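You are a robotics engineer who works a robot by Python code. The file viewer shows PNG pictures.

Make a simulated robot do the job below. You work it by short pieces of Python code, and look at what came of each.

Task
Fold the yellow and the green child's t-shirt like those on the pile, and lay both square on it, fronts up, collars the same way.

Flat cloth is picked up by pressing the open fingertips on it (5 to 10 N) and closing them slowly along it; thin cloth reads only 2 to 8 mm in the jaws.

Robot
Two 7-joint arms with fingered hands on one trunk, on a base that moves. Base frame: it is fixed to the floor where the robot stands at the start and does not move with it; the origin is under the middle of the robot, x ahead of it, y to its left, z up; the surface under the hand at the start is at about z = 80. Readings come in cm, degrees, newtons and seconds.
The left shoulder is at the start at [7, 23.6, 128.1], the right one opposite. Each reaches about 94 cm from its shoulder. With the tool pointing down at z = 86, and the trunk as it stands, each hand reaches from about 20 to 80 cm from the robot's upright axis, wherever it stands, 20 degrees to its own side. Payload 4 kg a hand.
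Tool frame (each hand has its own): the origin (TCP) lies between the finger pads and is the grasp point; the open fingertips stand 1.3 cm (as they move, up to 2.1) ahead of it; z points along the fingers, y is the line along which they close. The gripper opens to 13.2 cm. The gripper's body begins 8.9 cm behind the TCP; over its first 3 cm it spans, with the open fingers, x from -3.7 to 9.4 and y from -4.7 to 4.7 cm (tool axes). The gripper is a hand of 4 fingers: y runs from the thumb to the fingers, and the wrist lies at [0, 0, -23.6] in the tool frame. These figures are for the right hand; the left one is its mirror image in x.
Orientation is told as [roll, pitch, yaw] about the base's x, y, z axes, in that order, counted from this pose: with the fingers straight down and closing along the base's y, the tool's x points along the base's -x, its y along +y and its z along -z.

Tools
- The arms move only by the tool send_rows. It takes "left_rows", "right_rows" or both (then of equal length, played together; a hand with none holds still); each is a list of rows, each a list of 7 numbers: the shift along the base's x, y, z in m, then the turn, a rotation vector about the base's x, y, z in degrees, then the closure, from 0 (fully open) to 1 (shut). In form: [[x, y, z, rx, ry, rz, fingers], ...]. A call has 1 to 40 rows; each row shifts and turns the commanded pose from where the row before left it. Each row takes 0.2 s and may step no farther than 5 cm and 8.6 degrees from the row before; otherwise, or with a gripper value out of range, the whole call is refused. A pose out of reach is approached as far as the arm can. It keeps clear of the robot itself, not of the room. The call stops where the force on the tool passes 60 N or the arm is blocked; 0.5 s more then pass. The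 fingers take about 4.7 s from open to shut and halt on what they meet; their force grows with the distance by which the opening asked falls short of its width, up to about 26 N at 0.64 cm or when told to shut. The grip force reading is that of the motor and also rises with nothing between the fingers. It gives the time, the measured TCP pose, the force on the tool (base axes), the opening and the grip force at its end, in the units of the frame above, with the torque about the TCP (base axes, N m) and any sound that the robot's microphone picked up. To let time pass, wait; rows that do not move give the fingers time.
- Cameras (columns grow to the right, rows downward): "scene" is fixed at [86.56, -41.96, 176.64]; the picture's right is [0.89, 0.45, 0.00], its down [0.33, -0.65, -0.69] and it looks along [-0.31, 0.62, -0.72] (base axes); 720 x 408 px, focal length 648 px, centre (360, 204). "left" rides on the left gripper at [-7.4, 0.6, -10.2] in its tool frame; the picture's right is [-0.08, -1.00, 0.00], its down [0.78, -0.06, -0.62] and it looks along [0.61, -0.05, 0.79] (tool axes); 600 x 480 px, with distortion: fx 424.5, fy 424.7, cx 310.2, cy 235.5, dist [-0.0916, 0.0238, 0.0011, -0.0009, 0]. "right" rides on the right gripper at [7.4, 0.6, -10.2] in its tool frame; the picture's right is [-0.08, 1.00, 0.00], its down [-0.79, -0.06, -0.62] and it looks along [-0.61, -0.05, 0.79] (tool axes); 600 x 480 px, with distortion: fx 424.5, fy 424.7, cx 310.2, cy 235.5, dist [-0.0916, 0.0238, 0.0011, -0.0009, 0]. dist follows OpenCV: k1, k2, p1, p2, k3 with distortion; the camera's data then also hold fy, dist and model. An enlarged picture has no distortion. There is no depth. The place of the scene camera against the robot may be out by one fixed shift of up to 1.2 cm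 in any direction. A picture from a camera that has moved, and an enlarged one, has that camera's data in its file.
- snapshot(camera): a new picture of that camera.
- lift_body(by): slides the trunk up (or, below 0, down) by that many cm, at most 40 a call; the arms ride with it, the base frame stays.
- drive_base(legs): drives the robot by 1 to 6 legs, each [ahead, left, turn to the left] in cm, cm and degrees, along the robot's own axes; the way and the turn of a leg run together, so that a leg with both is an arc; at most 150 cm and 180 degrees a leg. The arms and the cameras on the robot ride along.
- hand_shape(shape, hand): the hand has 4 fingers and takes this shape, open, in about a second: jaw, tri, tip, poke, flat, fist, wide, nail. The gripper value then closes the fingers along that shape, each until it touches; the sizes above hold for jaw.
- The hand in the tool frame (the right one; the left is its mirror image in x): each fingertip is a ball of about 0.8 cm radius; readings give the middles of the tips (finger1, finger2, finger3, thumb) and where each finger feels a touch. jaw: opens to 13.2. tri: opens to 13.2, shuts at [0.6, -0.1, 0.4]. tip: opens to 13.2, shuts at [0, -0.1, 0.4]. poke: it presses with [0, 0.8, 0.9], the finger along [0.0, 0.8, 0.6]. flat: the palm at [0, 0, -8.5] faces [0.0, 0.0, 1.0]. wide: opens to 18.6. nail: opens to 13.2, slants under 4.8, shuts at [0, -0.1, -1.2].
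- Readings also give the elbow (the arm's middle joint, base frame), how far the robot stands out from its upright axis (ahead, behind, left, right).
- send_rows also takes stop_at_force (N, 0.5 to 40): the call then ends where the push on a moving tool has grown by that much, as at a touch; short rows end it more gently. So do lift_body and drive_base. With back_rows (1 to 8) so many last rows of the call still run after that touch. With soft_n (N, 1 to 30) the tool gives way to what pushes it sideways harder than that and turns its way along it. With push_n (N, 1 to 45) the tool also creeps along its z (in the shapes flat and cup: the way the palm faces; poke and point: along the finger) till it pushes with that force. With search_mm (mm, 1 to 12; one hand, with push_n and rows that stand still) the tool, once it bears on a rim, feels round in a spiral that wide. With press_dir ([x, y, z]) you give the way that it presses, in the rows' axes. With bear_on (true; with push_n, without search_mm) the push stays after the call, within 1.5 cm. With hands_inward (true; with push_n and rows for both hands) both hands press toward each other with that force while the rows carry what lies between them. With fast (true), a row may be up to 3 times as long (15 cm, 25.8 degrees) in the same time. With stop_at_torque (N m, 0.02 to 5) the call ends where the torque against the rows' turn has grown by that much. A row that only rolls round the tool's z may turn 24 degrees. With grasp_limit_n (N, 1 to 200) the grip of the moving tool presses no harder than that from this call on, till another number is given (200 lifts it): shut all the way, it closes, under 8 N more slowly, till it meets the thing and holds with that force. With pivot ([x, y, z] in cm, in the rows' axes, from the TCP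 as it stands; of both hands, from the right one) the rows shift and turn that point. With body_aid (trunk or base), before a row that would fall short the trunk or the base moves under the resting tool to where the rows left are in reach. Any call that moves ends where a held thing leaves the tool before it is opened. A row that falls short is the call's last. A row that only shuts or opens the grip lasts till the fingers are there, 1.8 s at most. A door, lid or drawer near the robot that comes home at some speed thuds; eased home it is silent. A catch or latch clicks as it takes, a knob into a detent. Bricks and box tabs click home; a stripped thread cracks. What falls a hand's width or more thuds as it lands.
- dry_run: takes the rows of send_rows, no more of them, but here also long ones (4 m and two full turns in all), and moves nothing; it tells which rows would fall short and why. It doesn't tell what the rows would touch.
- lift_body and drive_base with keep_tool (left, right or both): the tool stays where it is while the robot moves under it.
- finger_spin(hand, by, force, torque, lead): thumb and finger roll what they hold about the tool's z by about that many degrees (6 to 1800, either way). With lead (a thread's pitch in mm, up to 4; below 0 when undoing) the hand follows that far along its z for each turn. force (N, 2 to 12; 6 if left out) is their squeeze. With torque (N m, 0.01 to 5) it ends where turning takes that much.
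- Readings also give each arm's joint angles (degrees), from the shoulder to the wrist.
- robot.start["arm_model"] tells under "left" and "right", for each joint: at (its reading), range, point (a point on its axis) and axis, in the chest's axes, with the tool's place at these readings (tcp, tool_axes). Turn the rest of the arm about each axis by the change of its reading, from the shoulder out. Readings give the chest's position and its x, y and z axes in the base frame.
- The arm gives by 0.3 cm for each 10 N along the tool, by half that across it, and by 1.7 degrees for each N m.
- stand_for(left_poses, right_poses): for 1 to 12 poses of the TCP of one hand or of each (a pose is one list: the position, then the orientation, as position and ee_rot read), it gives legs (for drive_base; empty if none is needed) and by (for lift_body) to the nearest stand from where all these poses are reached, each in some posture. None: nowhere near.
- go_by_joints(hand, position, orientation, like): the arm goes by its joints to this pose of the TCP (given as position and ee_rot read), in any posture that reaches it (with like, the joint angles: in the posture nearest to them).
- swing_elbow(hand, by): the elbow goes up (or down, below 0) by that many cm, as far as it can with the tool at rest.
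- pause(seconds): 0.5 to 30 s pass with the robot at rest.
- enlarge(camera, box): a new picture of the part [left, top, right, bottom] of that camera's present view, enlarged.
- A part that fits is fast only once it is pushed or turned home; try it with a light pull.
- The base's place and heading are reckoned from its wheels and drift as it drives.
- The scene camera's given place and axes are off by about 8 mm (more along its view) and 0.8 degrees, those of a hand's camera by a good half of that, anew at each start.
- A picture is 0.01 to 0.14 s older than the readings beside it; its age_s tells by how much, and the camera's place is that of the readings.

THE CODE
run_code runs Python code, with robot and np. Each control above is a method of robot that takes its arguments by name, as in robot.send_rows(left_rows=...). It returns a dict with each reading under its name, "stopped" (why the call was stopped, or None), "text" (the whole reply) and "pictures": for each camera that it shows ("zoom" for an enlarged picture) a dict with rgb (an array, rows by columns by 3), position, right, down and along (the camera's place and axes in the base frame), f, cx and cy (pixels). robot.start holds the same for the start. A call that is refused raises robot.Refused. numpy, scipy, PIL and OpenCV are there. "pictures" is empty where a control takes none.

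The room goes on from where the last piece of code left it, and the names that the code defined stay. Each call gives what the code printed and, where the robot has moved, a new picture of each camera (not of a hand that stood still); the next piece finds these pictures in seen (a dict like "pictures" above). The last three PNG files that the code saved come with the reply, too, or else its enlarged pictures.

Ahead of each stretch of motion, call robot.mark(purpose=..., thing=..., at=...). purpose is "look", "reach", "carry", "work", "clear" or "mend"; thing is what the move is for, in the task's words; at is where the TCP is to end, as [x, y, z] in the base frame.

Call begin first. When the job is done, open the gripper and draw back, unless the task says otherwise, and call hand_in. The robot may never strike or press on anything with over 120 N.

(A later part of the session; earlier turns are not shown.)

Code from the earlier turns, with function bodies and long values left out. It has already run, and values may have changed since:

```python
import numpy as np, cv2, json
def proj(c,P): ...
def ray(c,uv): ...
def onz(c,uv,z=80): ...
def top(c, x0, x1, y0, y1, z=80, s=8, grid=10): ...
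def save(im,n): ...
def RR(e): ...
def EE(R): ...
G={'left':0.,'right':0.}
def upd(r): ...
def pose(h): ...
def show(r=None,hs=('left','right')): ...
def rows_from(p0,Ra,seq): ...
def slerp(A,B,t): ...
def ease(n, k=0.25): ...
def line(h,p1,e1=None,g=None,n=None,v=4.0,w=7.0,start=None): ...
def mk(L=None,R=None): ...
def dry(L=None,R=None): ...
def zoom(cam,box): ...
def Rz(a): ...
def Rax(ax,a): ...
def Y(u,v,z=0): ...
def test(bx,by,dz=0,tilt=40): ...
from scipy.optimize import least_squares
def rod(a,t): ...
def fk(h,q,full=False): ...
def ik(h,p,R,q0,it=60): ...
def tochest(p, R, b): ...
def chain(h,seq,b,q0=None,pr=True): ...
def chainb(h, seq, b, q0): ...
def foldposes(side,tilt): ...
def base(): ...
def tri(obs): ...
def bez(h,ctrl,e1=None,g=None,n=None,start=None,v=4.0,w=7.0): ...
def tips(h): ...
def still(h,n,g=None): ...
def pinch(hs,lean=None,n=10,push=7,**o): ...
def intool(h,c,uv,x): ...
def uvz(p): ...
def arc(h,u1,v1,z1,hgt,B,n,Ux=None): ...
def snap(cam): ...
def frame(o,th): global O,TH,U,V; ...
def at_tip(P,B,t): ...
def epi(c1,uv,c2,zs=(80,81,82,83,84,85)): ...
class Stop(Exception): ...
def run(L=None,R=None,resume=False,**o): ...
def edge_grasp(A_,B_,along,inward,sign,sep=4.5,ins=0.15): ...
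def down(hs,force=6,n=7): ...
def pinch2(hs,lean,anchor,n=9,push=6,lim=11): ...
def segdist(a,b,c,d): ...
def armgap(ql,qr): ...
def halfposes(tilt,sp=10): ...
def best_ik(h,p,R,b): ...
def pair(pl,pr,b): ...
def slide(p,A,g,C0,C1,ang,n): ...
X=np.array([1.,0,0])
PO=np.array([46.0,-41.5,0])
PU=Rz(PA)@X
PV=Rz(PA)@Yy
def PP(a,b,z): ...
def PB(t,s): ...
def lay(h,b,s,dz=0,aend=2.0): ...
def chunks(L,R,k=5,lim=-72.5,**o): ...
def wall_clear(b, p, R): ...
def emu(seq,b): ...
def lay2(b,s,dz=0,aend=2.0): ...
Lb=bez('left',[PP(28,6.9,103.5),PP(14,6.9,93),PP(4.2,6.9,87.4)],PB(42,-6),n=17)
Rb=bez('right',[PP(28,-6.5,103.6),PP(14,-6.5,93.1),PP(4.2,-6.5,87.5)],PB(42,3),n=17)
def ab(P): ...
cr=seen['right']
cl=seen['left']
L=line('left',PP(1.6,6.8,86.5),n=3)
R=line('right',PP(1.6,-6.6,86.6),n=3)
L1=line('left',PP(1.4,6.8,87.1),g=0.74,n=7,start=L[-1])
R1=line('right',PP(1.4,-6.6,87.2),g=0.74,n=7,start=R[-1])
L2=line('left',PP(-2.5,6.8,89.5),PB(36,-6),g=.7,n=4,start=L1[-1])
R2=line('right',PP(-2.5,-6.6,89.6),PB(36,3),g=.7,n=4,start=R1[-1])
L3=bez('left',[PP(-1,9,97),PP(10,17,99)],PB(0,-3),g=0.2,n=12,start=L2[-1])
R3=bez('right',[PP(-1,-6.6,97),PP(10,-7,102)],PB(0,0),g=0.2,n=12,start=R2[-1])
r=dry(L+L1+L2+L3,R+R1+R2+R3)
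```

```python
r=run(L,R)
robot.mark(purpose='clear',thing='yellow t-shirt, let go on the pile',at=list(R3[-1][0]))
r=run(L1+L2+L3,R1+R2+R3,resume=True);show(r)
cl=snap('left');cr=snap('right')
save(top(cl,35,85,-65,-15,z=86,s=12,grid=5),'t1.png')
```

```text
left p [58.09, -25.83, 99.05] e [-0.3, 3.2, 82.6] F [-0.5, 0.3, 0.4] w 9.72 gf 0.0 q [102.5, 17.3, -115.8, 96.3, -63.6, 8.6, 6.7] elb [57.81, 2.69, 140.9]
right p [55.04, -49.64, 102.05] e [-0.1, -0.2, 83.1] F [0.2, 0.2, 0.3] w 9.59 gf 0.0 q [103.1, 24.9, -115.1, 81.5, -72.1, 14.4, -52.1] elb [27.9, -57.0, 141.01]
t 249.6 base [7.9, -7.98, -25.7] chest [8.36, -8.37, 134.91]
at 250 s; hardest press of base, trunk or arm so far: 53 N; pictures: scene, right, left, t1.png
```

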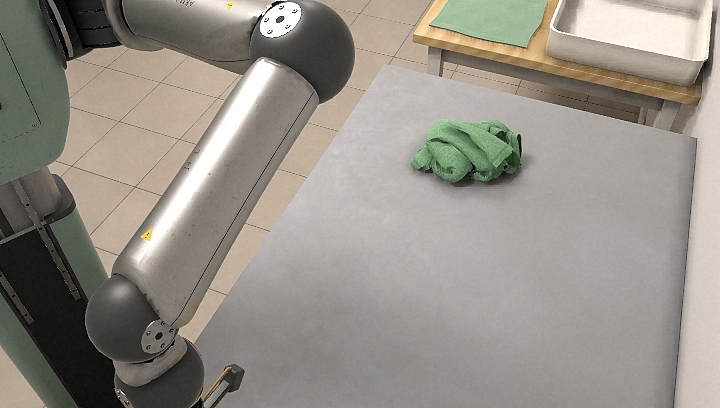

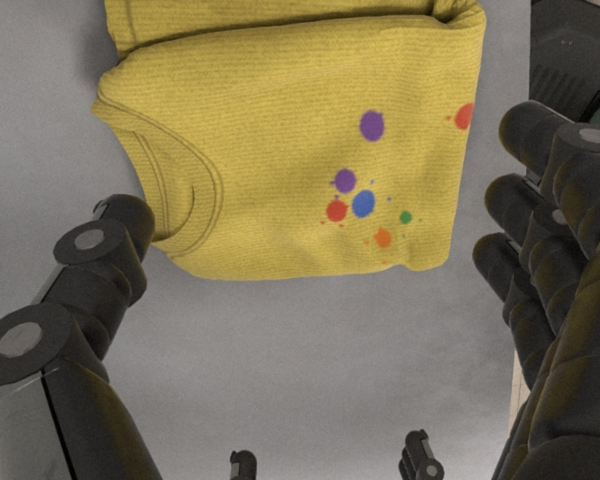

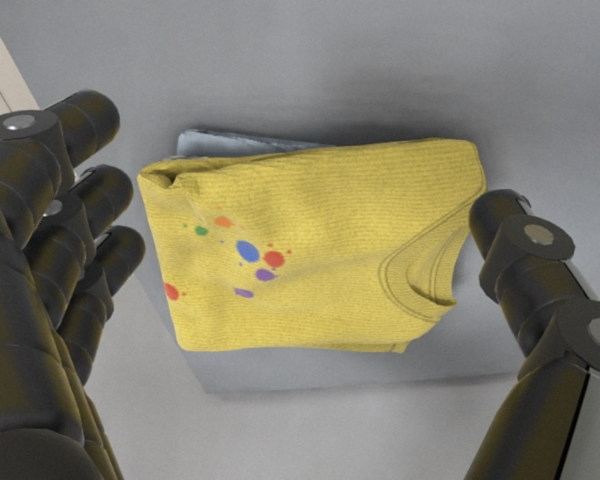

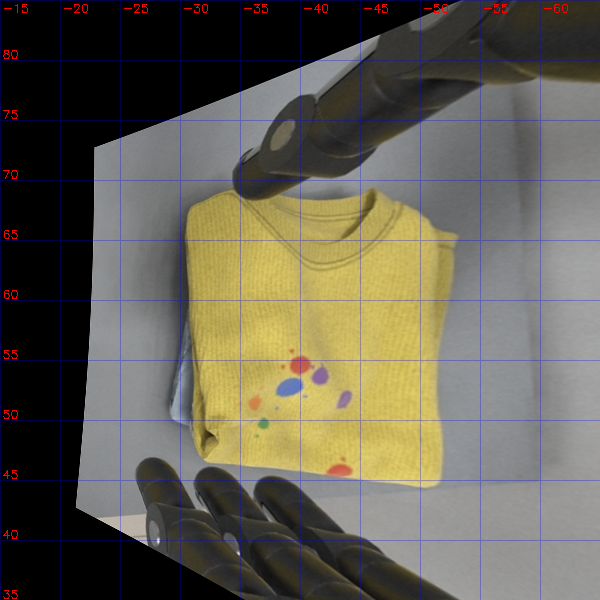

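```python
cr=seen['right'];cl=seen['left']
for nm,a,b in (('red',[336,211],[274,259]),('blue',[363,203],[248,251]),('purple',[372,125],[244,293]),('green',[405,217],[202,231]),('fold red',[465,116],[172,292]),('neck low',[221,190],[380,270]),('R tip',[91,110],[457,303]),('R shoulder',[101,76],[425,335]),('hem R',[106,3],[405,352]),('near R',[484,12],[180,346]),('near L',[449,264],[139,174]),('L shoulder',[190,276],[475,143])):
    P,e=tri([(cr,a),(cl,b)]);print(nm,ab(P),e)
save(top(cr,35,85,-65,-15,z=86,s=12,grid=5),'t1.png')
z=zoom('left',[120,100,500,380]);save(z['rgb'],'z1.png')
```

```text
red [[8.7, 3.4, 86.9]] [array([ 3.8, -0.1]), array([3.8, 0.1])]
blue [[6.7, 3.4, 86.1]] [array([3.2, 0. ]), array([ 3.2, -0.1])]
purple [[6.1, -2.3, 85.2]] [array([2.6, 0. ]), array([ 2. , -0.1])]
green [[3.5, 5.0, 86.0]] [array([3.2, 0.3]), array([ 3.4, -0.3])]
fold red [[-0.1, -2.6, 85.3]] [array([1.2, 0.1]), array([ 0.9, -0.2])]
neck low [[16.9, 1.6, 85.8]] [array([ 4.3, -1. ]), array([4., 1.])]
R tip [[25.6, -4.5, 83.6]] [array([ 3.8, -1.2]), array([2.7, 1.1])]
R shoulder [[23.0, -7.3, 85.4]] [array([ 5.8, -1.5]), array([3.6, 1.5])]
hem R [[21.8, -11.2, 84.6]] [array([ 1.9, -0.4]), array([1. , 0.3])]
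near R [[-0.1, -9.3, 86.1]] [array([1.9, 0.1]), array([ 1.1, -0.3])]
near L [[-0.2, 9.8, 86.3]] [array([0.5, 0.1]), array([ 0.6, -0.1])]
L shoulder [[22.2, 11.9, 83.5]] [array([ 5.8, -2.1]), array([8. , 2.2])]
at 250 s; hardest press of base, trunk or arm so far: 53 N; pictures: t1.png, z1.png
```

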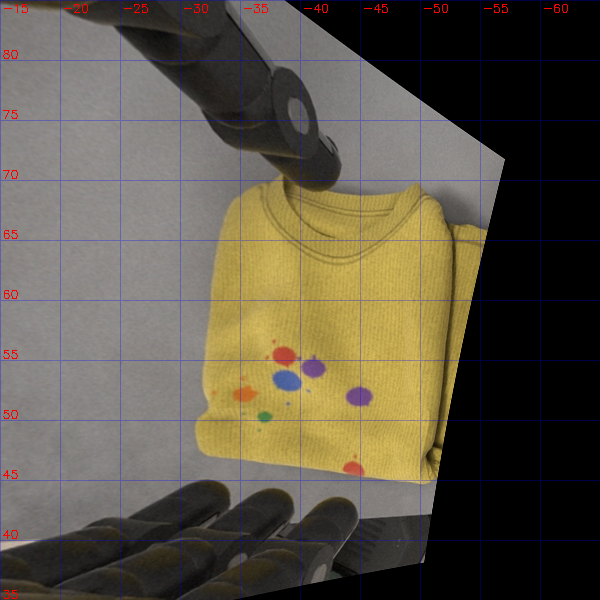

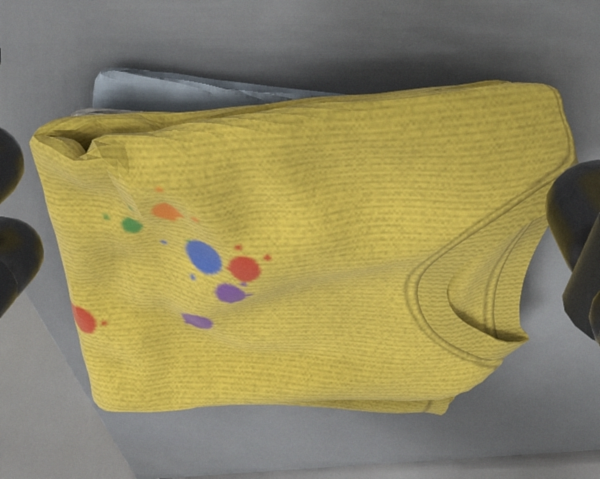

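```python
R=bez('right',[PP(15.5,-3,93),PP(15.5,-2.5,86.2)],PB(0,0),g=0.28,n=8)
r=dry(None,R);print([wall_clear(base(),*s[:2]) for s in R[::3]])
if 'every row' in r['text']:
    robot.mark(purpose='mend',thing='yellow t-shirt, square its upper half on the pile',at=list(PP(15.3,-4.7,86.2)))
    r=run(None,R,resume=True);show(r,['right']);print(ab(tips('right')))
    cl=snap('left');save(cl['rgb'],'z1.png')
```

```text
every row is in reach
right fingertips at the last pose, as now bent (base frame): [[54.9, -47.4, 85.5], [55.1, -45.1, 85.5], [55.4, -42.9, 85.5], [67.2, -46.6, 85.7]]
[np.float64(12.7), np.float64(16.6), np.float64(21.2)]
right p [61.17, -45.84, 86.3] e [0.1, -0.1, 83.1] F [1.1, 0.0, 3.9] w 9.42 gf 0.1 q [84.5, 5.9, -121.2, 50.1, -61.2, 15.2, -58.8] elb [34.79, -48.0, 129.99]
t 251.7 base [7.9, -7.98, -25.7] chest [8.38, -8.27, 134.88]
[[10.1, -4.8, 85.8], [10.0, -2.4, 85.8], [10.0, -0.2, 85.8], [21.3, -2.5, 86.0]]
at 252 s; hardest press of base, trunk or arm so far: 53 N; pictures: scene, right, z1.png
```

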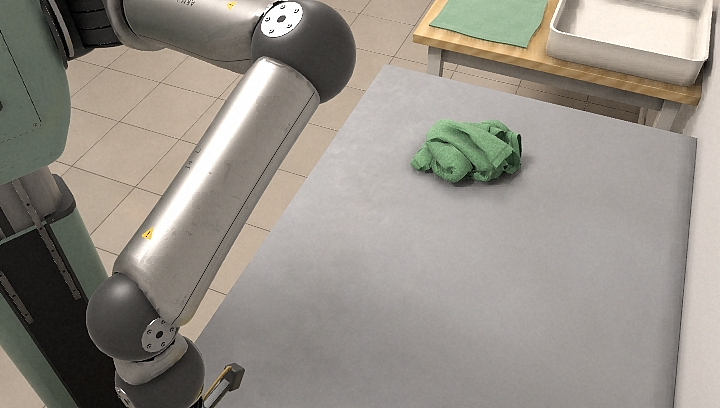

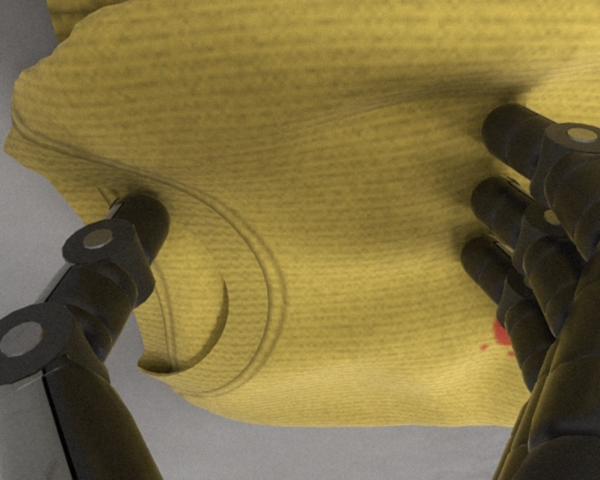

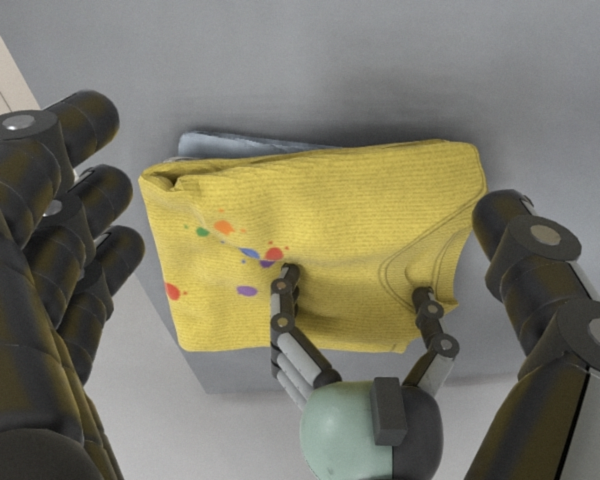

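```python
p,A=pose('right');R=[(p+[0,0,0.03],Rax(A[:,0],-1.8)@A,G['right']),(p+[0,0,0.05],Rax(A[:,0],-3.6)@A,G['right'])]
c0=PP(0,0,0);R+=slide(*R[-1],c0,c0,-6.5,8)
r=run(None,R,resume=True);show(r,['right'])
cl=snap('left');save(cl['rgb'],'z1.png');save(top(cl,35,85,-65,-15,z=85,s=12,grid=5),'t1.png')
```

```text
right p [60.69, -47.54, 86.24] e [3.4, -0.2, 76.8] F [0.7, 1.0, 2.5] w 9.52 gf 0.1 q [83.0, 3.2, -122.5, 41.0, -64.6, 21.0, -58.6] elb [35.39, -46.5, 129.02]
t 254.0 base [7.9, -7.98, -25.7] chest [8.41, -8.28, 134.87]
at 254 s; hardest press of base, trunk or arm so far: 53 N; pictures: scene, right, z1.png, t1.png
```

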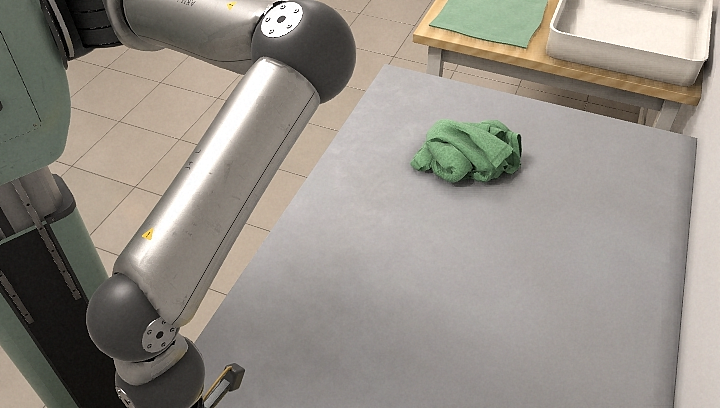

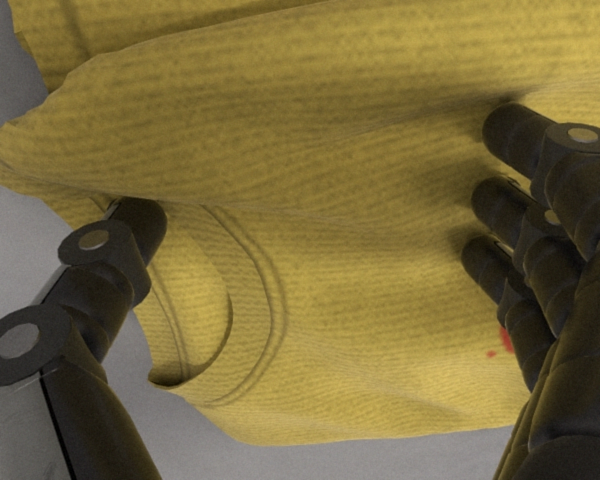

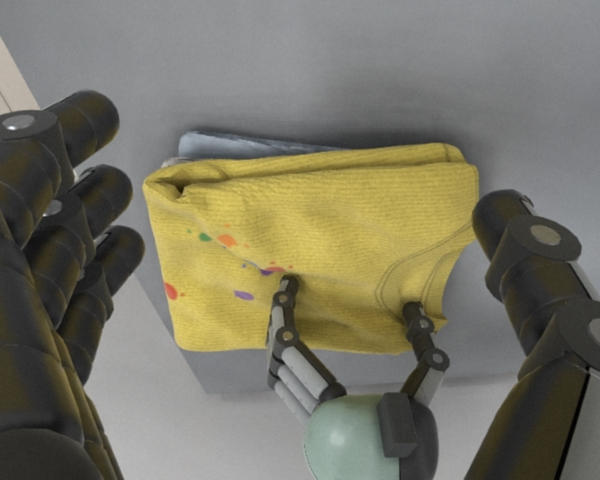

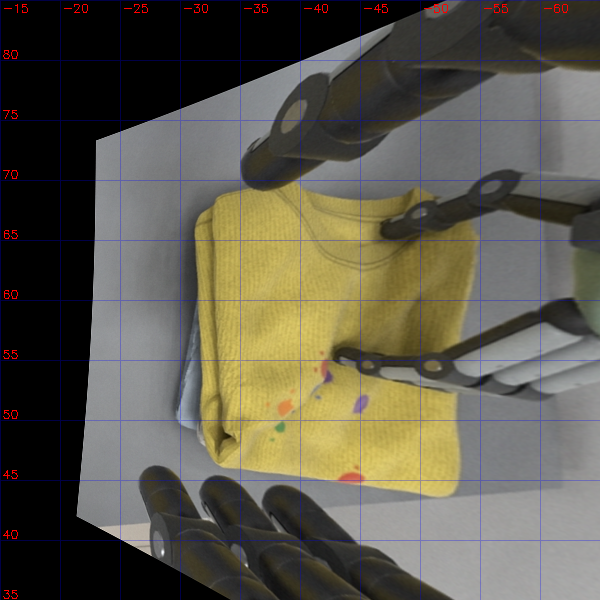

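```python
robot.mark(purpose='clear',thing='yellow t-shirt',at=list(PP(11,-8,103)))
R=bez('right',[pose('right')[0]+[0,0,8],PP(11,-8,103)],PB(0,0),g=0.2,n=7)
r=run(None,R,resume=True);show(r,['right'])
cl=snap('left');cr=snap('right');save(cl['rgb'],'z1.png');save(np.hstack([top(cl,40,78,-60,-24,z=85,s=13,grid=5),top(cr,40,78,-60,-24,z=85,s=13,grid=5)]),'t1.png')
```

```text
right p [55.8, -50.74, 102.99] e [0.3, 0.0, 82.9] F [0.2, 0.1, 0.3] w 10.51 gf 0.1 q [104.0, 23.7, -116.3, 78.1, -72.4, 16.6, -54.4] elb [28.3, -56.52, 141.71]
t 256.1 base [7.9, -7.98, -25.7] chest [8.35, -8.36, 135.07]
at 256 s; hardest press of base, trunk or arm so far: 53 N; pictures: scene, right, z1.png, t1.png
```

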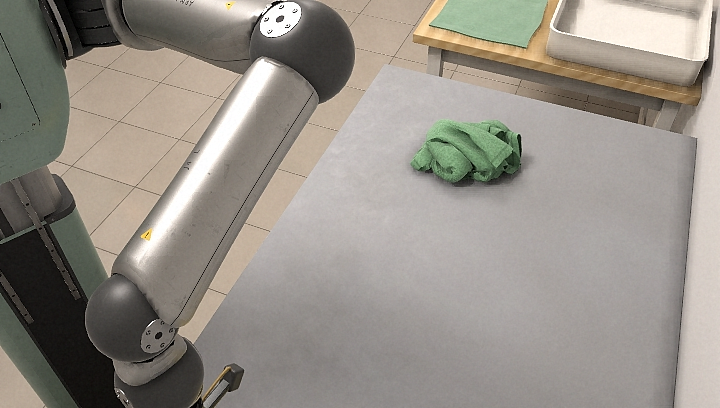

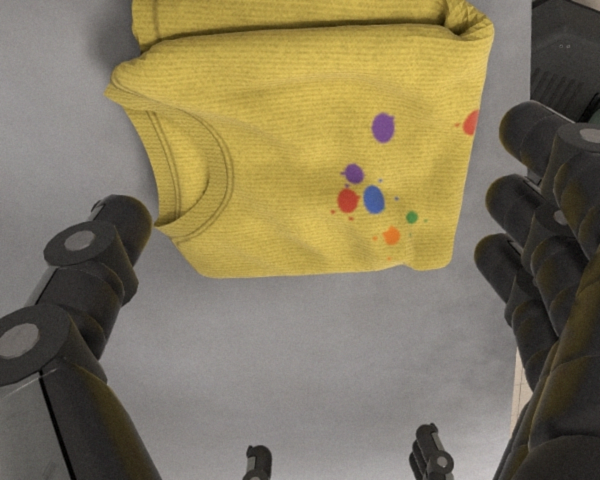

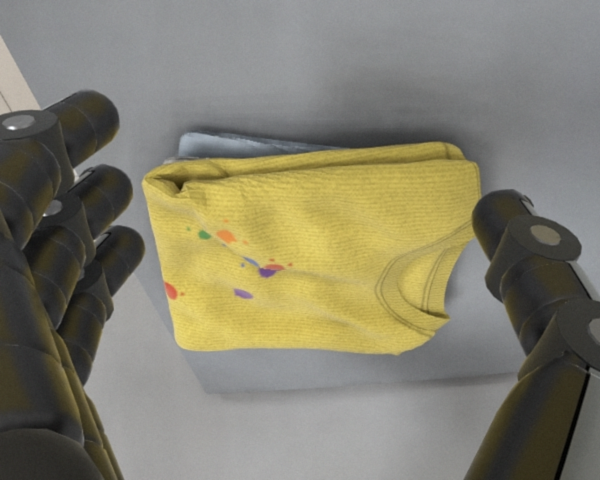

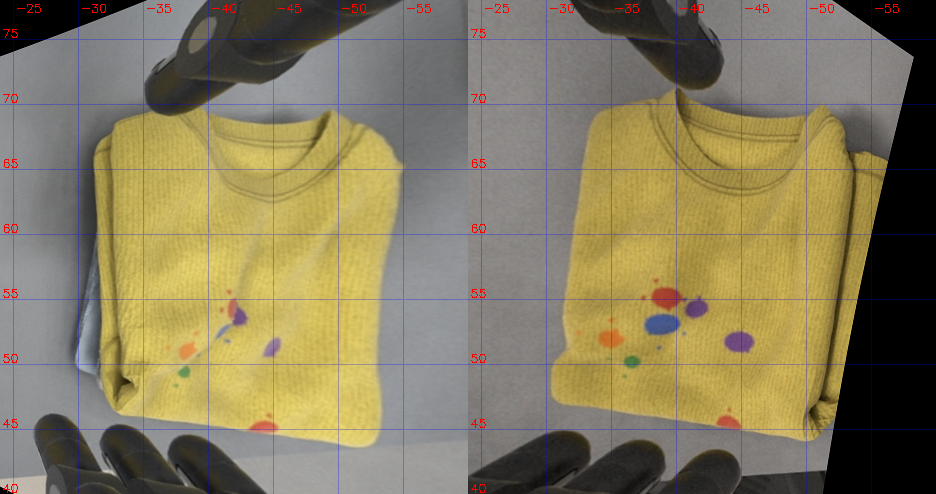

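```python
zG=zoom('scene',[405,112,530,190]);save(cv2.resize(zG['rgb'],None,fx=1.6,fy=1.6,interpolation=cv2.INTER_CUBIC),'z1.png')
save(top(zG,42,80,48,86,z=84,s=20,grid=5),'t1.png')
print(zG['rgb'].shape)
```

```text
(408, 720, 3)
at 256 s; hardest press of base, trunk or arm so far: 53 N; pictures: z1.png, t1.png
```

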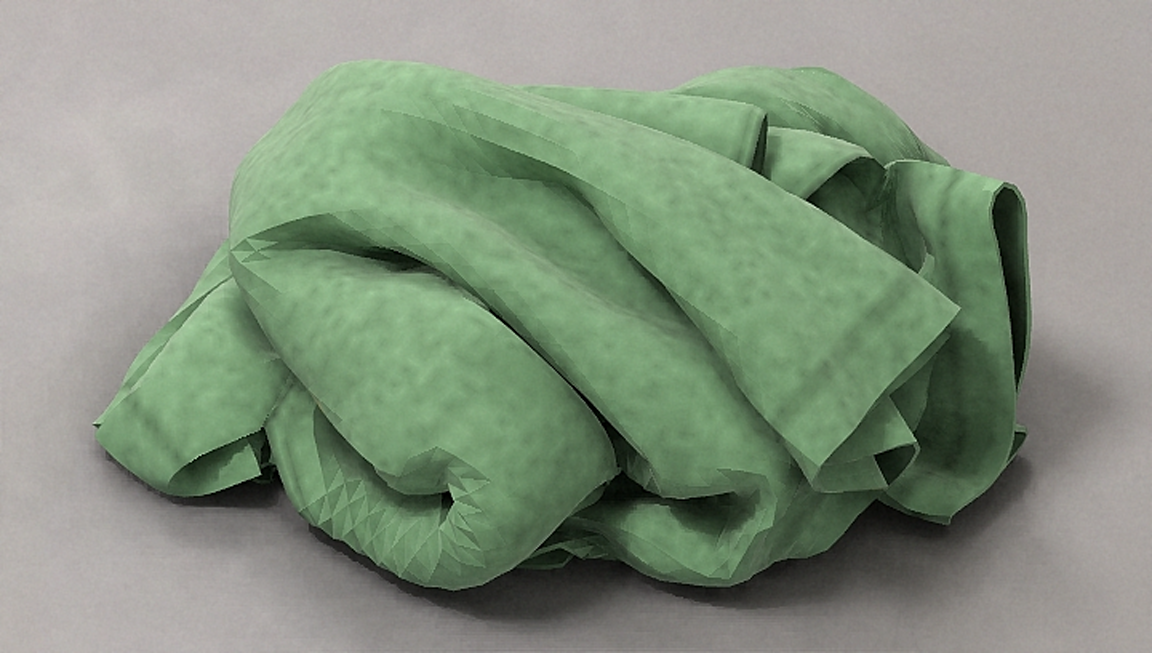

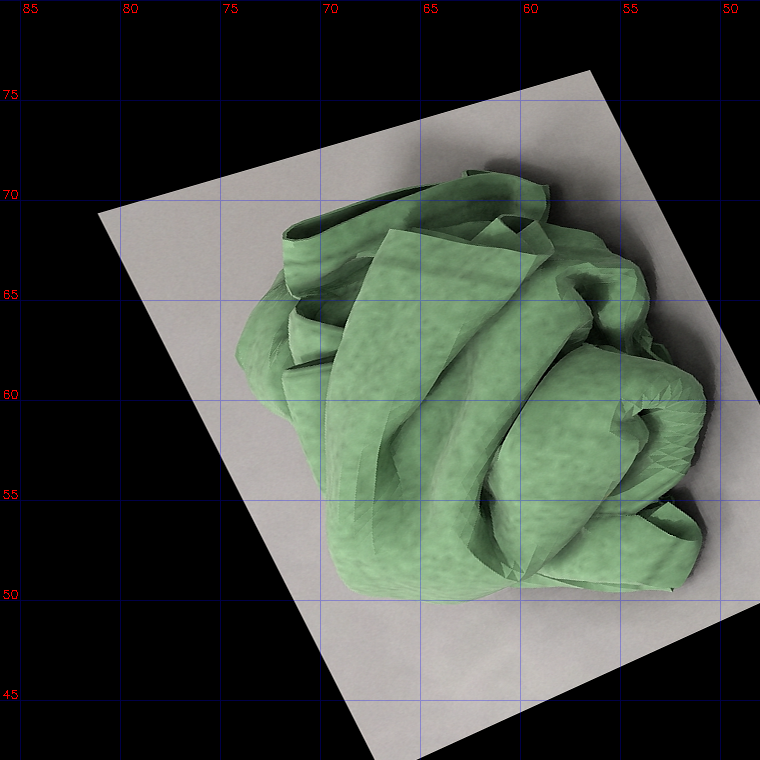

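```python
robot.mark(purpose='reach',thing='green t-shirt',at=[58,48,101])
d=Rz(12.85)@np.array([10-7.9,50+7.98,0]);k=1/np.sinc(25.7/360)
r=upd(robot.drive_base(legs=[[float(d[0]*k),float(d[1]*k),25.7]]));show(r)
cl0=snap('left');cr0=snap('right');save(np.hstack([cl0['rgb'],cr0['rgb']]),'z1.png')
```

```text
left p [63.13, 56.45, 99.01] e [-0.3, 3.2, 108.7] F [0.1, -0.2, -0.3] w 10.47 gf 0.0 q [102.3, 17.3, -115.9, 96.4, -63.5, 8.4, 6.9] elb [50.5, 81.89, 141.0]
right p [72.06, 33.04, 102.98] e [0.3, 0.0, 108.9] F [0.2, 0.1, 0.5] w 10.51 gf 0.1 q [103.9, 23.7, -116.3, 78.2, -72.5, 16.5, -54.3] elb [49.91, 15.7, 141.71]
t 259.9 base [10.19, 50.43, 0.8] chest [10.86, 50.29, 135.07]
at 260 s; hardest press of base, trunk or arm so far: 53 N; pictures: scene, right, left, z1.png
```

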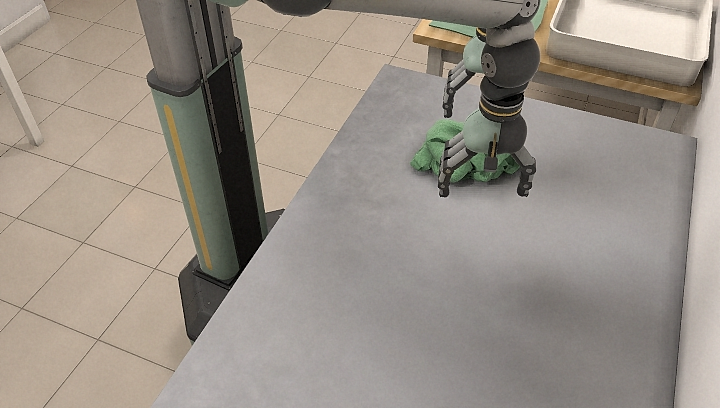

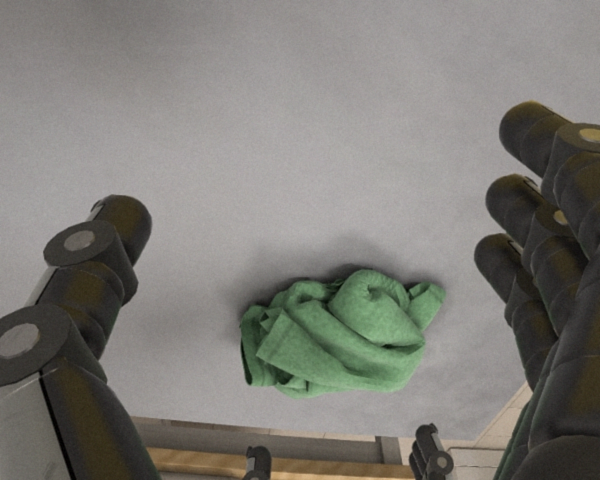

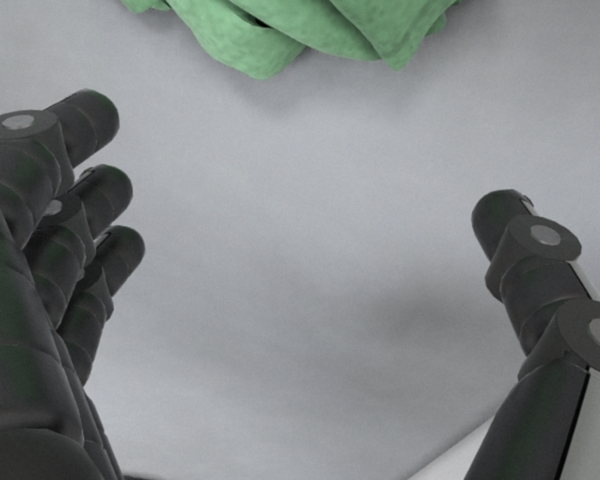

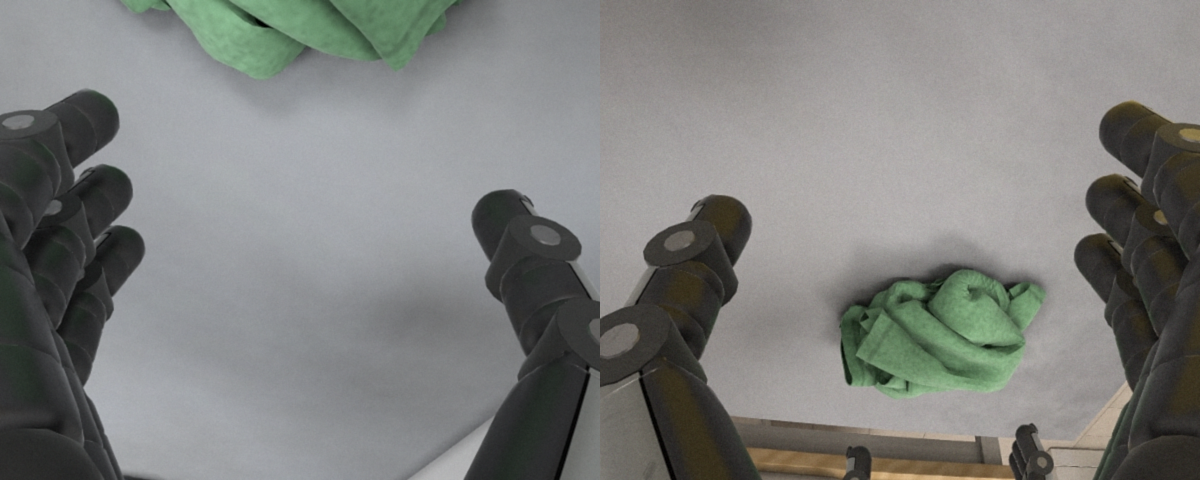

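```python
L=line('left',[69,76,99],[0,0,70],g=0.2,n=9);R=line('right',[55,49,95],[0,0,85],g=0.2,n=9)
r=dry(L,R)
if 'every row' in r['text']:
    r=run(L,R);show(r)
```

```text
every row is in reach
left fingertips at the last pose, as now bent (base frame): [[64.1, 80.1, 98.5], [63.4, 77.9, 98.5], [62.6, 75.8, 98.4], [74.8, 73.8, 98.6]]
right fingertips at the last pose, as now bent (base frame): [[48.8, 47.1, 94.3], [49.0, 49.4, 94.4], [49.1, 51.7, 94.4], [61.2, 48.4, 94.6]]
left p [68.96, 75.9, 98.97] e [-0.1, -0.1, 70.0] F [0.0, 0.4, 0.1] w 10.47 gf 0.0 q [105.9, 32.9, -125.6, 87.1, -63.7, 14.2, -57.2] elb [46.7, 90.91, 141.7]
right p [54.98, 48.84, 95.05] e [0.1, 0.0, 84.9] F [0.1, 0.0, 0.4] w 10.51 gf 0.1 q [93.8, 12.8, -110.4, 103.9, -70.1, -1.2, 6.0] elb [52.1, 22.31, 136.32]
t 262.9 base [10.18, 50.44, 0.8] chest [10.83, 50.35, 135.03]
at 263 s; hardest press of base, trunk or arm so far: 53 N; pictures: scene, right, left
```

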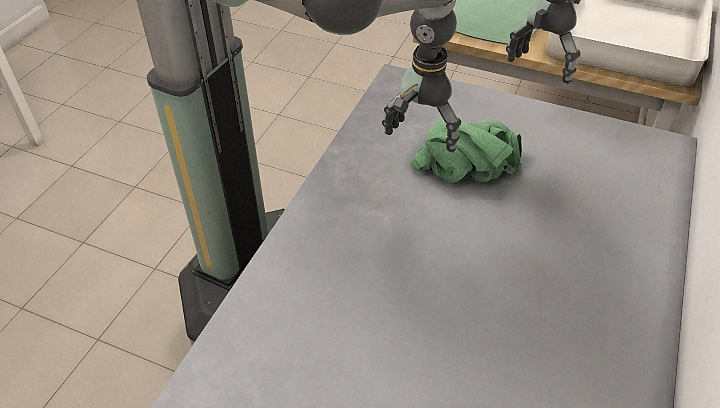

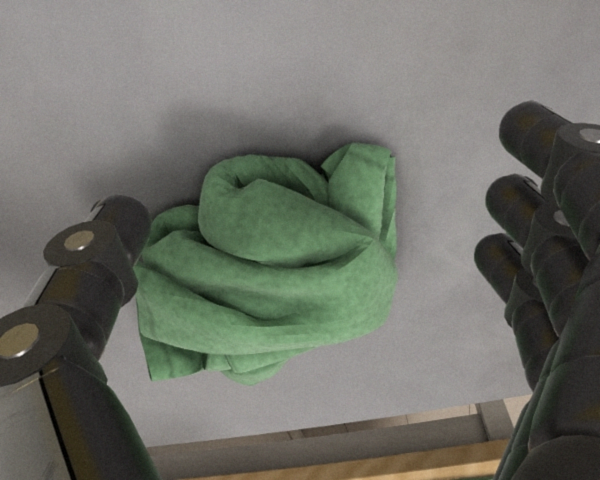

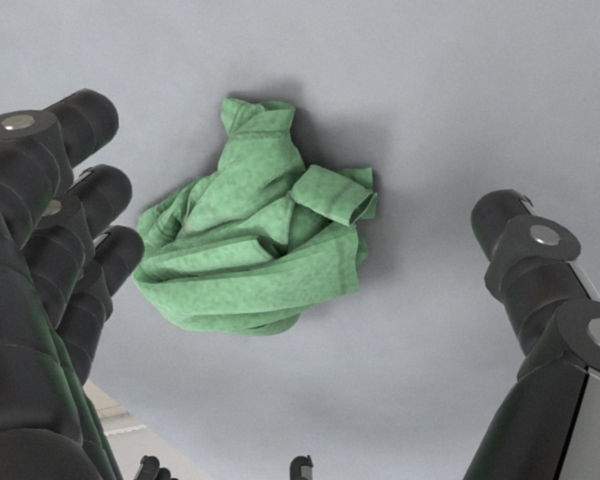

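```python
zL=zoom('left',[115,80,415,340]);save(cv2.resize(zL['rgb'],None,fx=1.6,fy=1.6,interpolation=cv2.INTER_CUBIC),'z1.png')
zR=zoom('right',[270,125,430,253]);save(cv2.resize(zR['rgb'],None,fx=1.4,fy=1.4,interpolation=cv2.INTER_CUBIC),'z2.png')
zL2=zoom('left',[195,80,335,192]);save(zL2['rgb'],'z3.png')
```

```text
at 263 s; hardest press of base, trunk or arm so far: 53 N; pictures: z1.png, z2.png, z3.png
```

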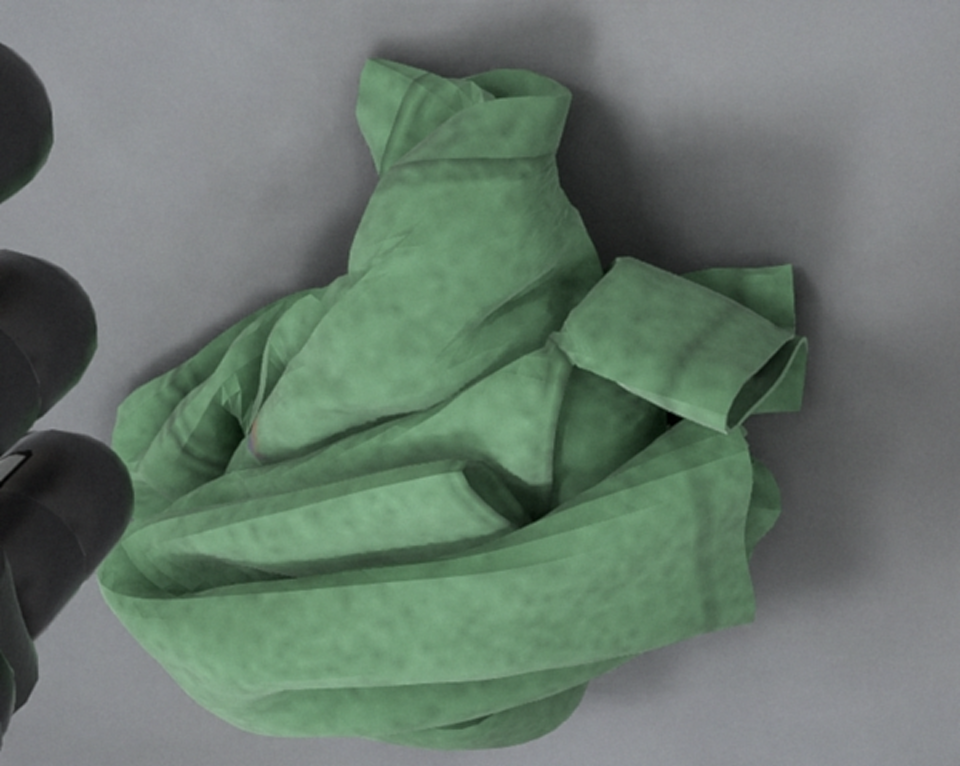

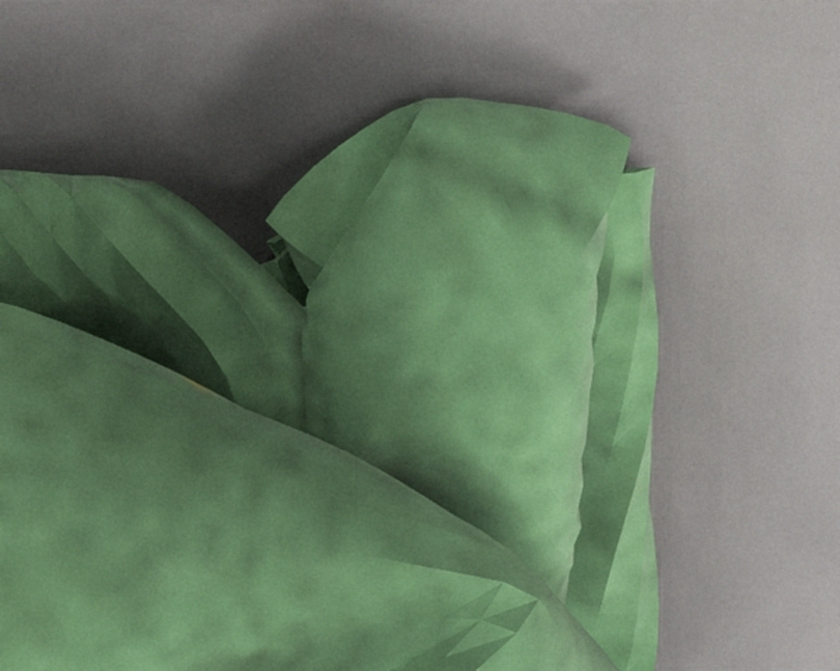

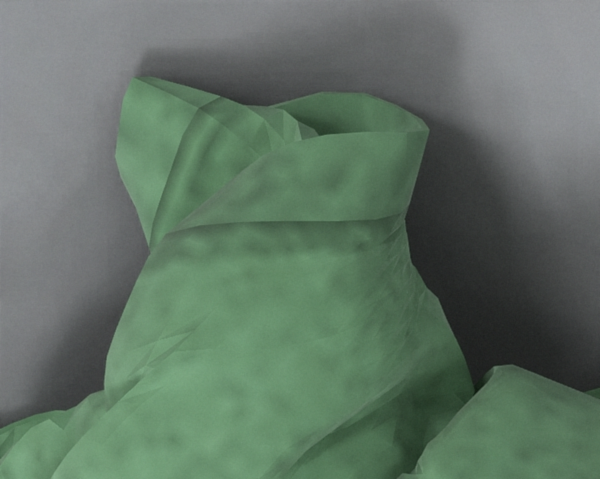

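```python
def S16(u,v): return np.array([u,v])/1.6
zR1=None
for nm,a,b in (('hem corner',(960,308),(748,435)),('hem other',(820,470),(752,622)),('cuff raised end',(1005,183),(728,432)),('cuff raised end2',(1020,200),(805,340)),('cuff low',(1027,430),(792,265)),('cuff low2',(947,522),(800,410)),('cuff low3',(1027,430),(800,410)),('seam',(890,163),(555,340)),('armhole',(765,108),(462,465))):
    P,e=tri([(zG,S16(*a)),(zL,S16(*b))]);print(nm,P,e)
zR0=cr0
for nm,a,b in (('hem corner',(960,308),(257,355)),('hem other',(820,470),(283,313)),('cuff raised end',(1005,183),(253,386))):
    P,e=tri([(zG,S16(*a)),(cr0,b)]);print(nm,P,e)
save(cv2.resize(cr0['rgb'][255:410,225:455],None,fx=4,fy=4,interpolation=cv2.INTER_CUBIC),'z1.png')
z=zoom('left',[290,150,400,310]);save(cv2.resize(z['rgb'],None,fx=1.6,fy=1.6,interpolation=cv2.INTER_CUBIC),'z2.png')
z=zoom('scene',[480,120,530,185]);save(cv2.resize(z['rgb'],None,fx=1.6,fy=1.6,interpolation=cv2.INTER_CUBIC),'z3.png')
```

```text
hem corner [69.07 64.98 85.29] [array([5.4, 2. ]), array([-5.3,  1.9])]
hem other [67.77 58.1  84.84] [array([6.1, 2.6]), array([-5.2,  1.8])]
cuff raised end [68.97 67.12 87.83] [array([2. , 0.8]), array([-2.1,  0.8])]
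cuff raised end2 [70.16 68.11 86.67] [array([23.1,  6.5]), array([-25.8,   9.4])]
cuff low [71.1  66.64 80.62] [array([3.5, 1. ]), array([-3.1,  1.1])]
cuff low2 [70.41 62.09 80.85] [array([4.9, 1.6]), array([-4.1,  1.4])]
cuff low3 [70.99 63.83 83.1 ] [array([-8.7, -2.7]), array([ 8.4, -2.8])]
seam [65.61 69.14 85.71] [array([1. , 0.5]), array([-1. ,  0.4])]
armhole [62.71 67.53 87.47] [array([6.1, 3.9]), array([-7.5,  2.9])]
hem corner [69.32 64.98 84.97] [array([10.2,  9.8]), array([4.2, 3.1])]
hem other [ 71.44  38.97 101.89] [array([ 6.1, 14.7]), array([ 6.5, 10.9])]
cuff raised end [69.03 68.91 86.21] [array([9.6, 6.2]), array([3.7, 1.8])]
at 263 s; hardest press of base, trunk or arm so far: 53 N; pictures: z1.png, z2.png, z3.png
```

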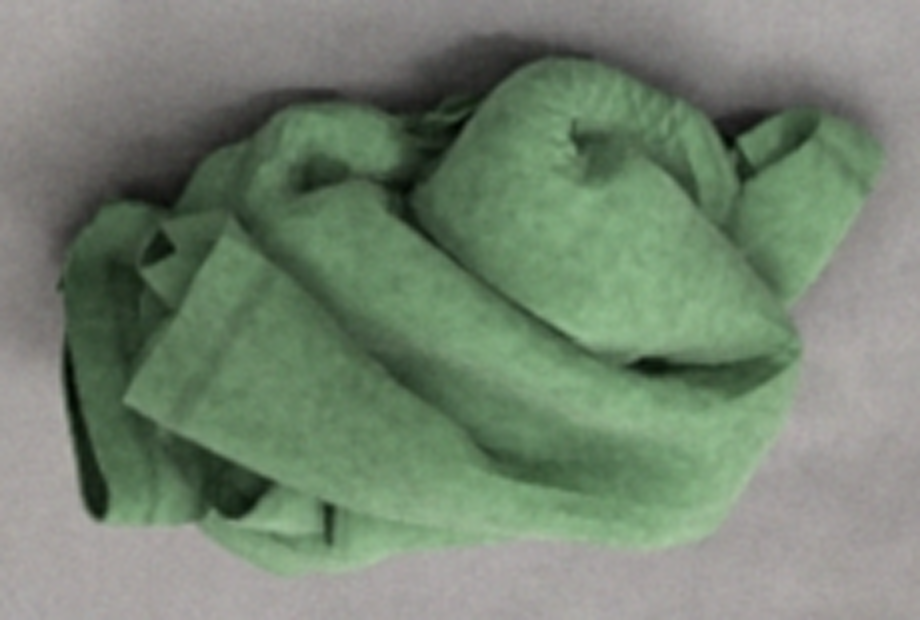

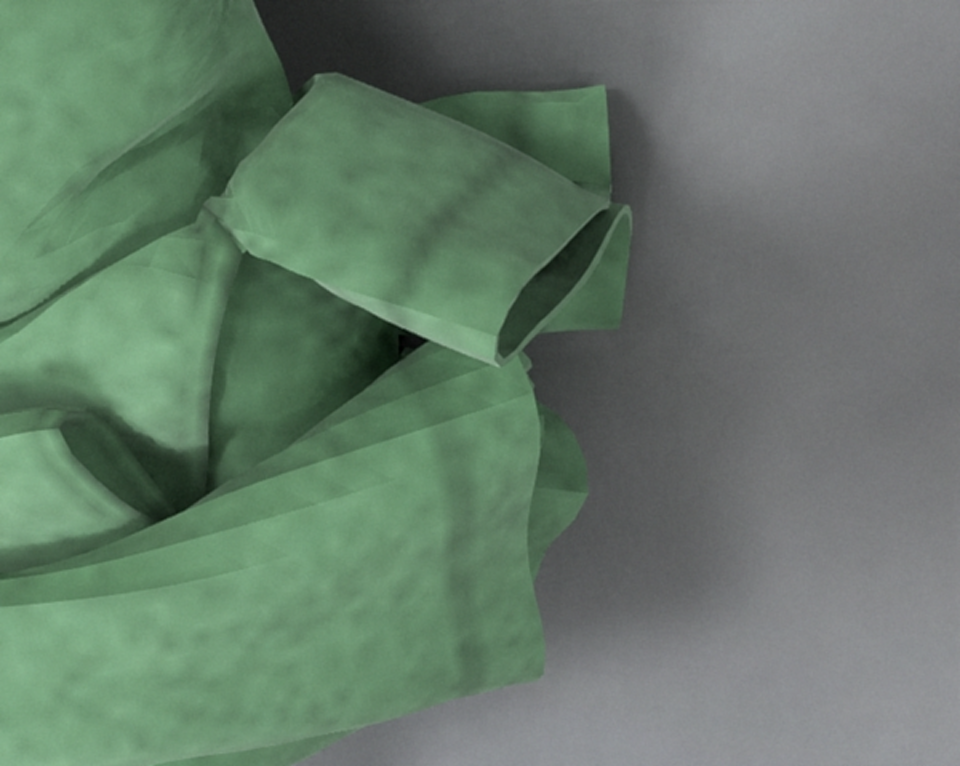

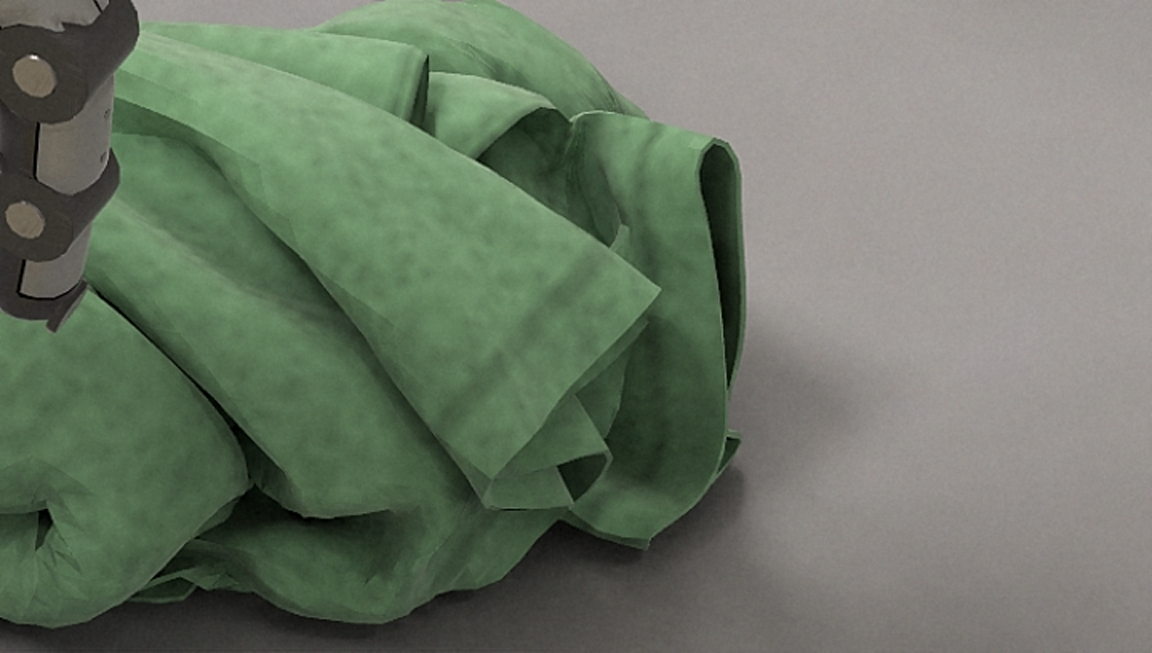

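```python
for nm,a,b in (('tip',(95,425),(652,168)),('corner a',(100,440),(630,138)),('mid',(172,482),(422,102)),('end',(262,428),(268,220)),('seam',(295,378),(305,305)),('root',(232,280),(565,595))):
    P,e=tri([(zG,S16(*a)),(zR,np.array(b)/1.4)]);print(nm,P,e)
# how the scene camera sees the known fingertips now
sc=snap('scene');print(proj(sc,tips('right')),proj(sc,tips('left')))
z=zoom('scene',[370,90,490,165]);im=z['rgb'].copy()
for q in proj(z,tips('right')): cv2.circle(im,(int(q[0]),int(q[1])),3,(255,0,0),-1)
save(im,'z1.png')
```

```text
tip [50.52 53.44 83.18] [array([ 9.3, -1.1]), array([ 20.4, -15. ])]
corner a [50.75 53.16 82.99] [array([ 8.3, -0.9]), array([ 18.3, -13.5])]
mid [53.06 52.16 83.39] [array([ 6.6, -1.6]), array([ 13.3, -12.9])]
end [55.   52.08 85.99] [array([-0.7,  0.4]), array([-1.4,  2. ])]
seam [55.03 53.05 86.64] [array([-9.9,  4.9]), array([-18.4,  25.5])]
root [52.31 57.02 86.06] [array([ 3.8, -2.6]), array([  5.7, -10.5])]
[[393.84 136.97]
 [399.72 129.86]
 [405.08 123.5 ]
 [455.7  151.51]] [[524.51  54.33]
 [517.81  58.47]
 [510.88  63.56]
 [566.27  82.39]]
at 263 s; hardest press of base, trunk or arm so far: 53 N; pictures: z1.png
```

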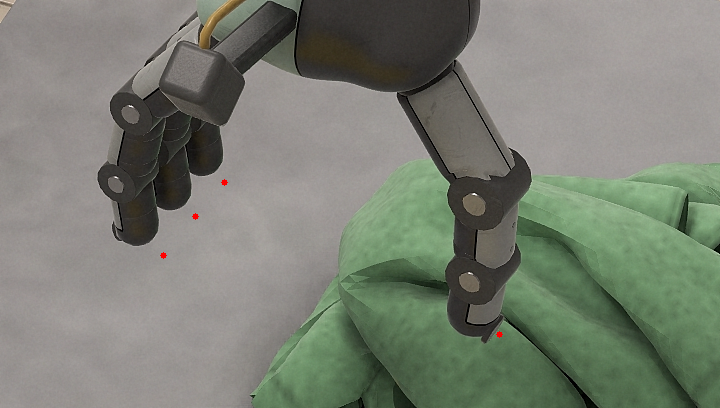

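```python
z2=zoom('scene',[490,25,610,100]);im=z2['rgb'].copy()
for q in proj(z2,tips('left')): cv2.circle(im,(int(q[0]),int(q[1])),3,(255,0,0),-1)
save(im,'z1.png')
SOFF=np.array([0.,0,0])
def sfix(c): d=dict(c);d['position']=np.array(c['position'])+SOFF;return d
obs=np.array([[141,226],[175,192],[206,158],[474,314]])
def f(x):
    global SOFF
    SOFF=x;return np.r_[(proj(sfix(z),tips('right'))-obs).ravel(),x*2]
SOFF=least_squares(f,[0,0,0]).x;print(SOFF,f(SOFF).round(1))
zGf=sfix(zG)
for nm,a,b in (('hem corner',(960,308),(748,435)),('cuff raised end',(1005,183),(728,432)),('cuff low',(1027,430),(792,265)),('seam',(890,163),(555,340))):
    P,e=tri([(zGf,S16(*a)),(zL,S16(*b))]);print(nm,P,e)
for nm,a,b in (('tip',(95,425),(652,168)),('mid',(172,482),(422,102)),('end',(262,428),(268,220)),('root',(232,280),(565,595))):
    P,e=tri([(zGf,S16(*a)),(zR,np.array(b)/1.4)]);print(nm,P,e,onz(zR,np.array(b)/1.4,81.5))
```

```text
[ 1.12 -0.56 -0.31] [ 1.   4.7 -0.9  0.4 -2.7  0.2  2.6 -5.1  2.2 -1.1 -0.6]
hem corner [69.58 64.68 84.79] [array([-7.6, -2.7]), array([ 7.9, -2.8])]
cuff raised end [69.49 66.84 87.34] [array([-11. ,  -4.1]), array([12.7, -4.5])]
cuff low [71.63 66.37 80.03] [array([-9.1, -2.5]), array([ 8.8, -3.2])]
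seam [66.09 68.94 85.24] [array([-11.5,  -5.7]), array([13.7, -5. ])]
tip [50.44 55.11 80.49] [array([ 1.1, -0. ]), array([ 2.3, -1.6])] [[50.62 54.58 81.5 ]]
mid [53.22 53.54 80.95] [array([0.2, 0. ]), array([ 0.3, -0.2])] [[53.24 53.27 81.5 ]]
end [55.27 53.54 83.57] [array([-4.7,  2.2]), array([-8. , 10.8])] [[55.25 54.51 81.5 ]]
root [52.07 60.22 82.23] [array([ 2.4, -1.6]), array([ 3.1, -5.7])] [[52.08 60.94 81.5 ]]
at 263 s; hardest press of base, trunk or arm so far: 53 N; pictures: z1.png
```

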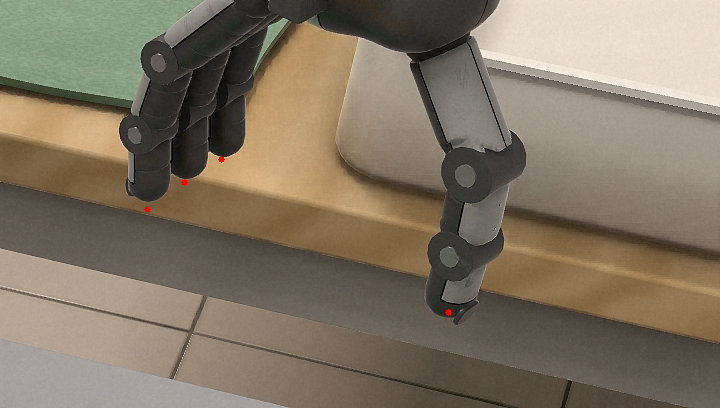

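```python
BL=Rax(X,-15)@RR([0,0,-10]);print(BL[:,2])
gL=np.array([68.5,67.4,85.9]);gR=np.array([52.0,54.6,81.8])
L=bez('left',[[69,71,95],gL-BL[:,2]*4.5],BL,g=0.72,n=16);R=bez('right',[[52,52,92],gR+[0,0,5]],[1.5,0,0],g=0.71,n=16)
r=dry(L,R)
if 'every row' in r['text']:
    robot.mark(purpose='reach',thing='green t-shirt, both cuffs',at=list(gL))
    r=run(L,R);show(r)
    z=zoom('scene',[400,100,560,190]);save(z['rgb'],'z1.png')
```

```text
[ 0.   -0.26 -0.97]
every row is in reach
left fingertips at the last pose, as now bent (base frame): [[71.8, 73.8, 88.4], [69.6, 74.1, 88.3], [67.3, 74.5, 88.1], [67.4, 62.6, 91.4]]
right fingertips at the last pose, as now bent (base frame): [[49.7, 60.7, 86.2], [52.0, 60.7, 86.3], [54.3, 60.8, 86.3], [52.0, 48.5, 86.2]]
left p [68.51, 68.56, 90.34] e [-14.7, -2.1, -9.7] F [-0.1, -0.1, 0.2] w 3.74 gf 0.0 q [94.4, 31.9, -125.6, 82.9, -45.4, 16.8, -136.0] elb [47.68, 90.4, 135.6]
right p [51.96, 54.66, 86.71] e [1.0, 0.3, 0.1] F [0.2, 0.1, 0.5] w 3.81 gf 0.1 q [78.8, 4.6, -107.7, 93.1, -70.9, -12.1, 88.5] elb [51.48, 27.3, 127.29]
t 266.6 base [10.18, 50.44, 0.8] chest [10.83, 50.37, 135.03]
at 267 s; hardest press of base, trunk or arm so far: 53 N; pictures: scene, right, left, z1.png
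```

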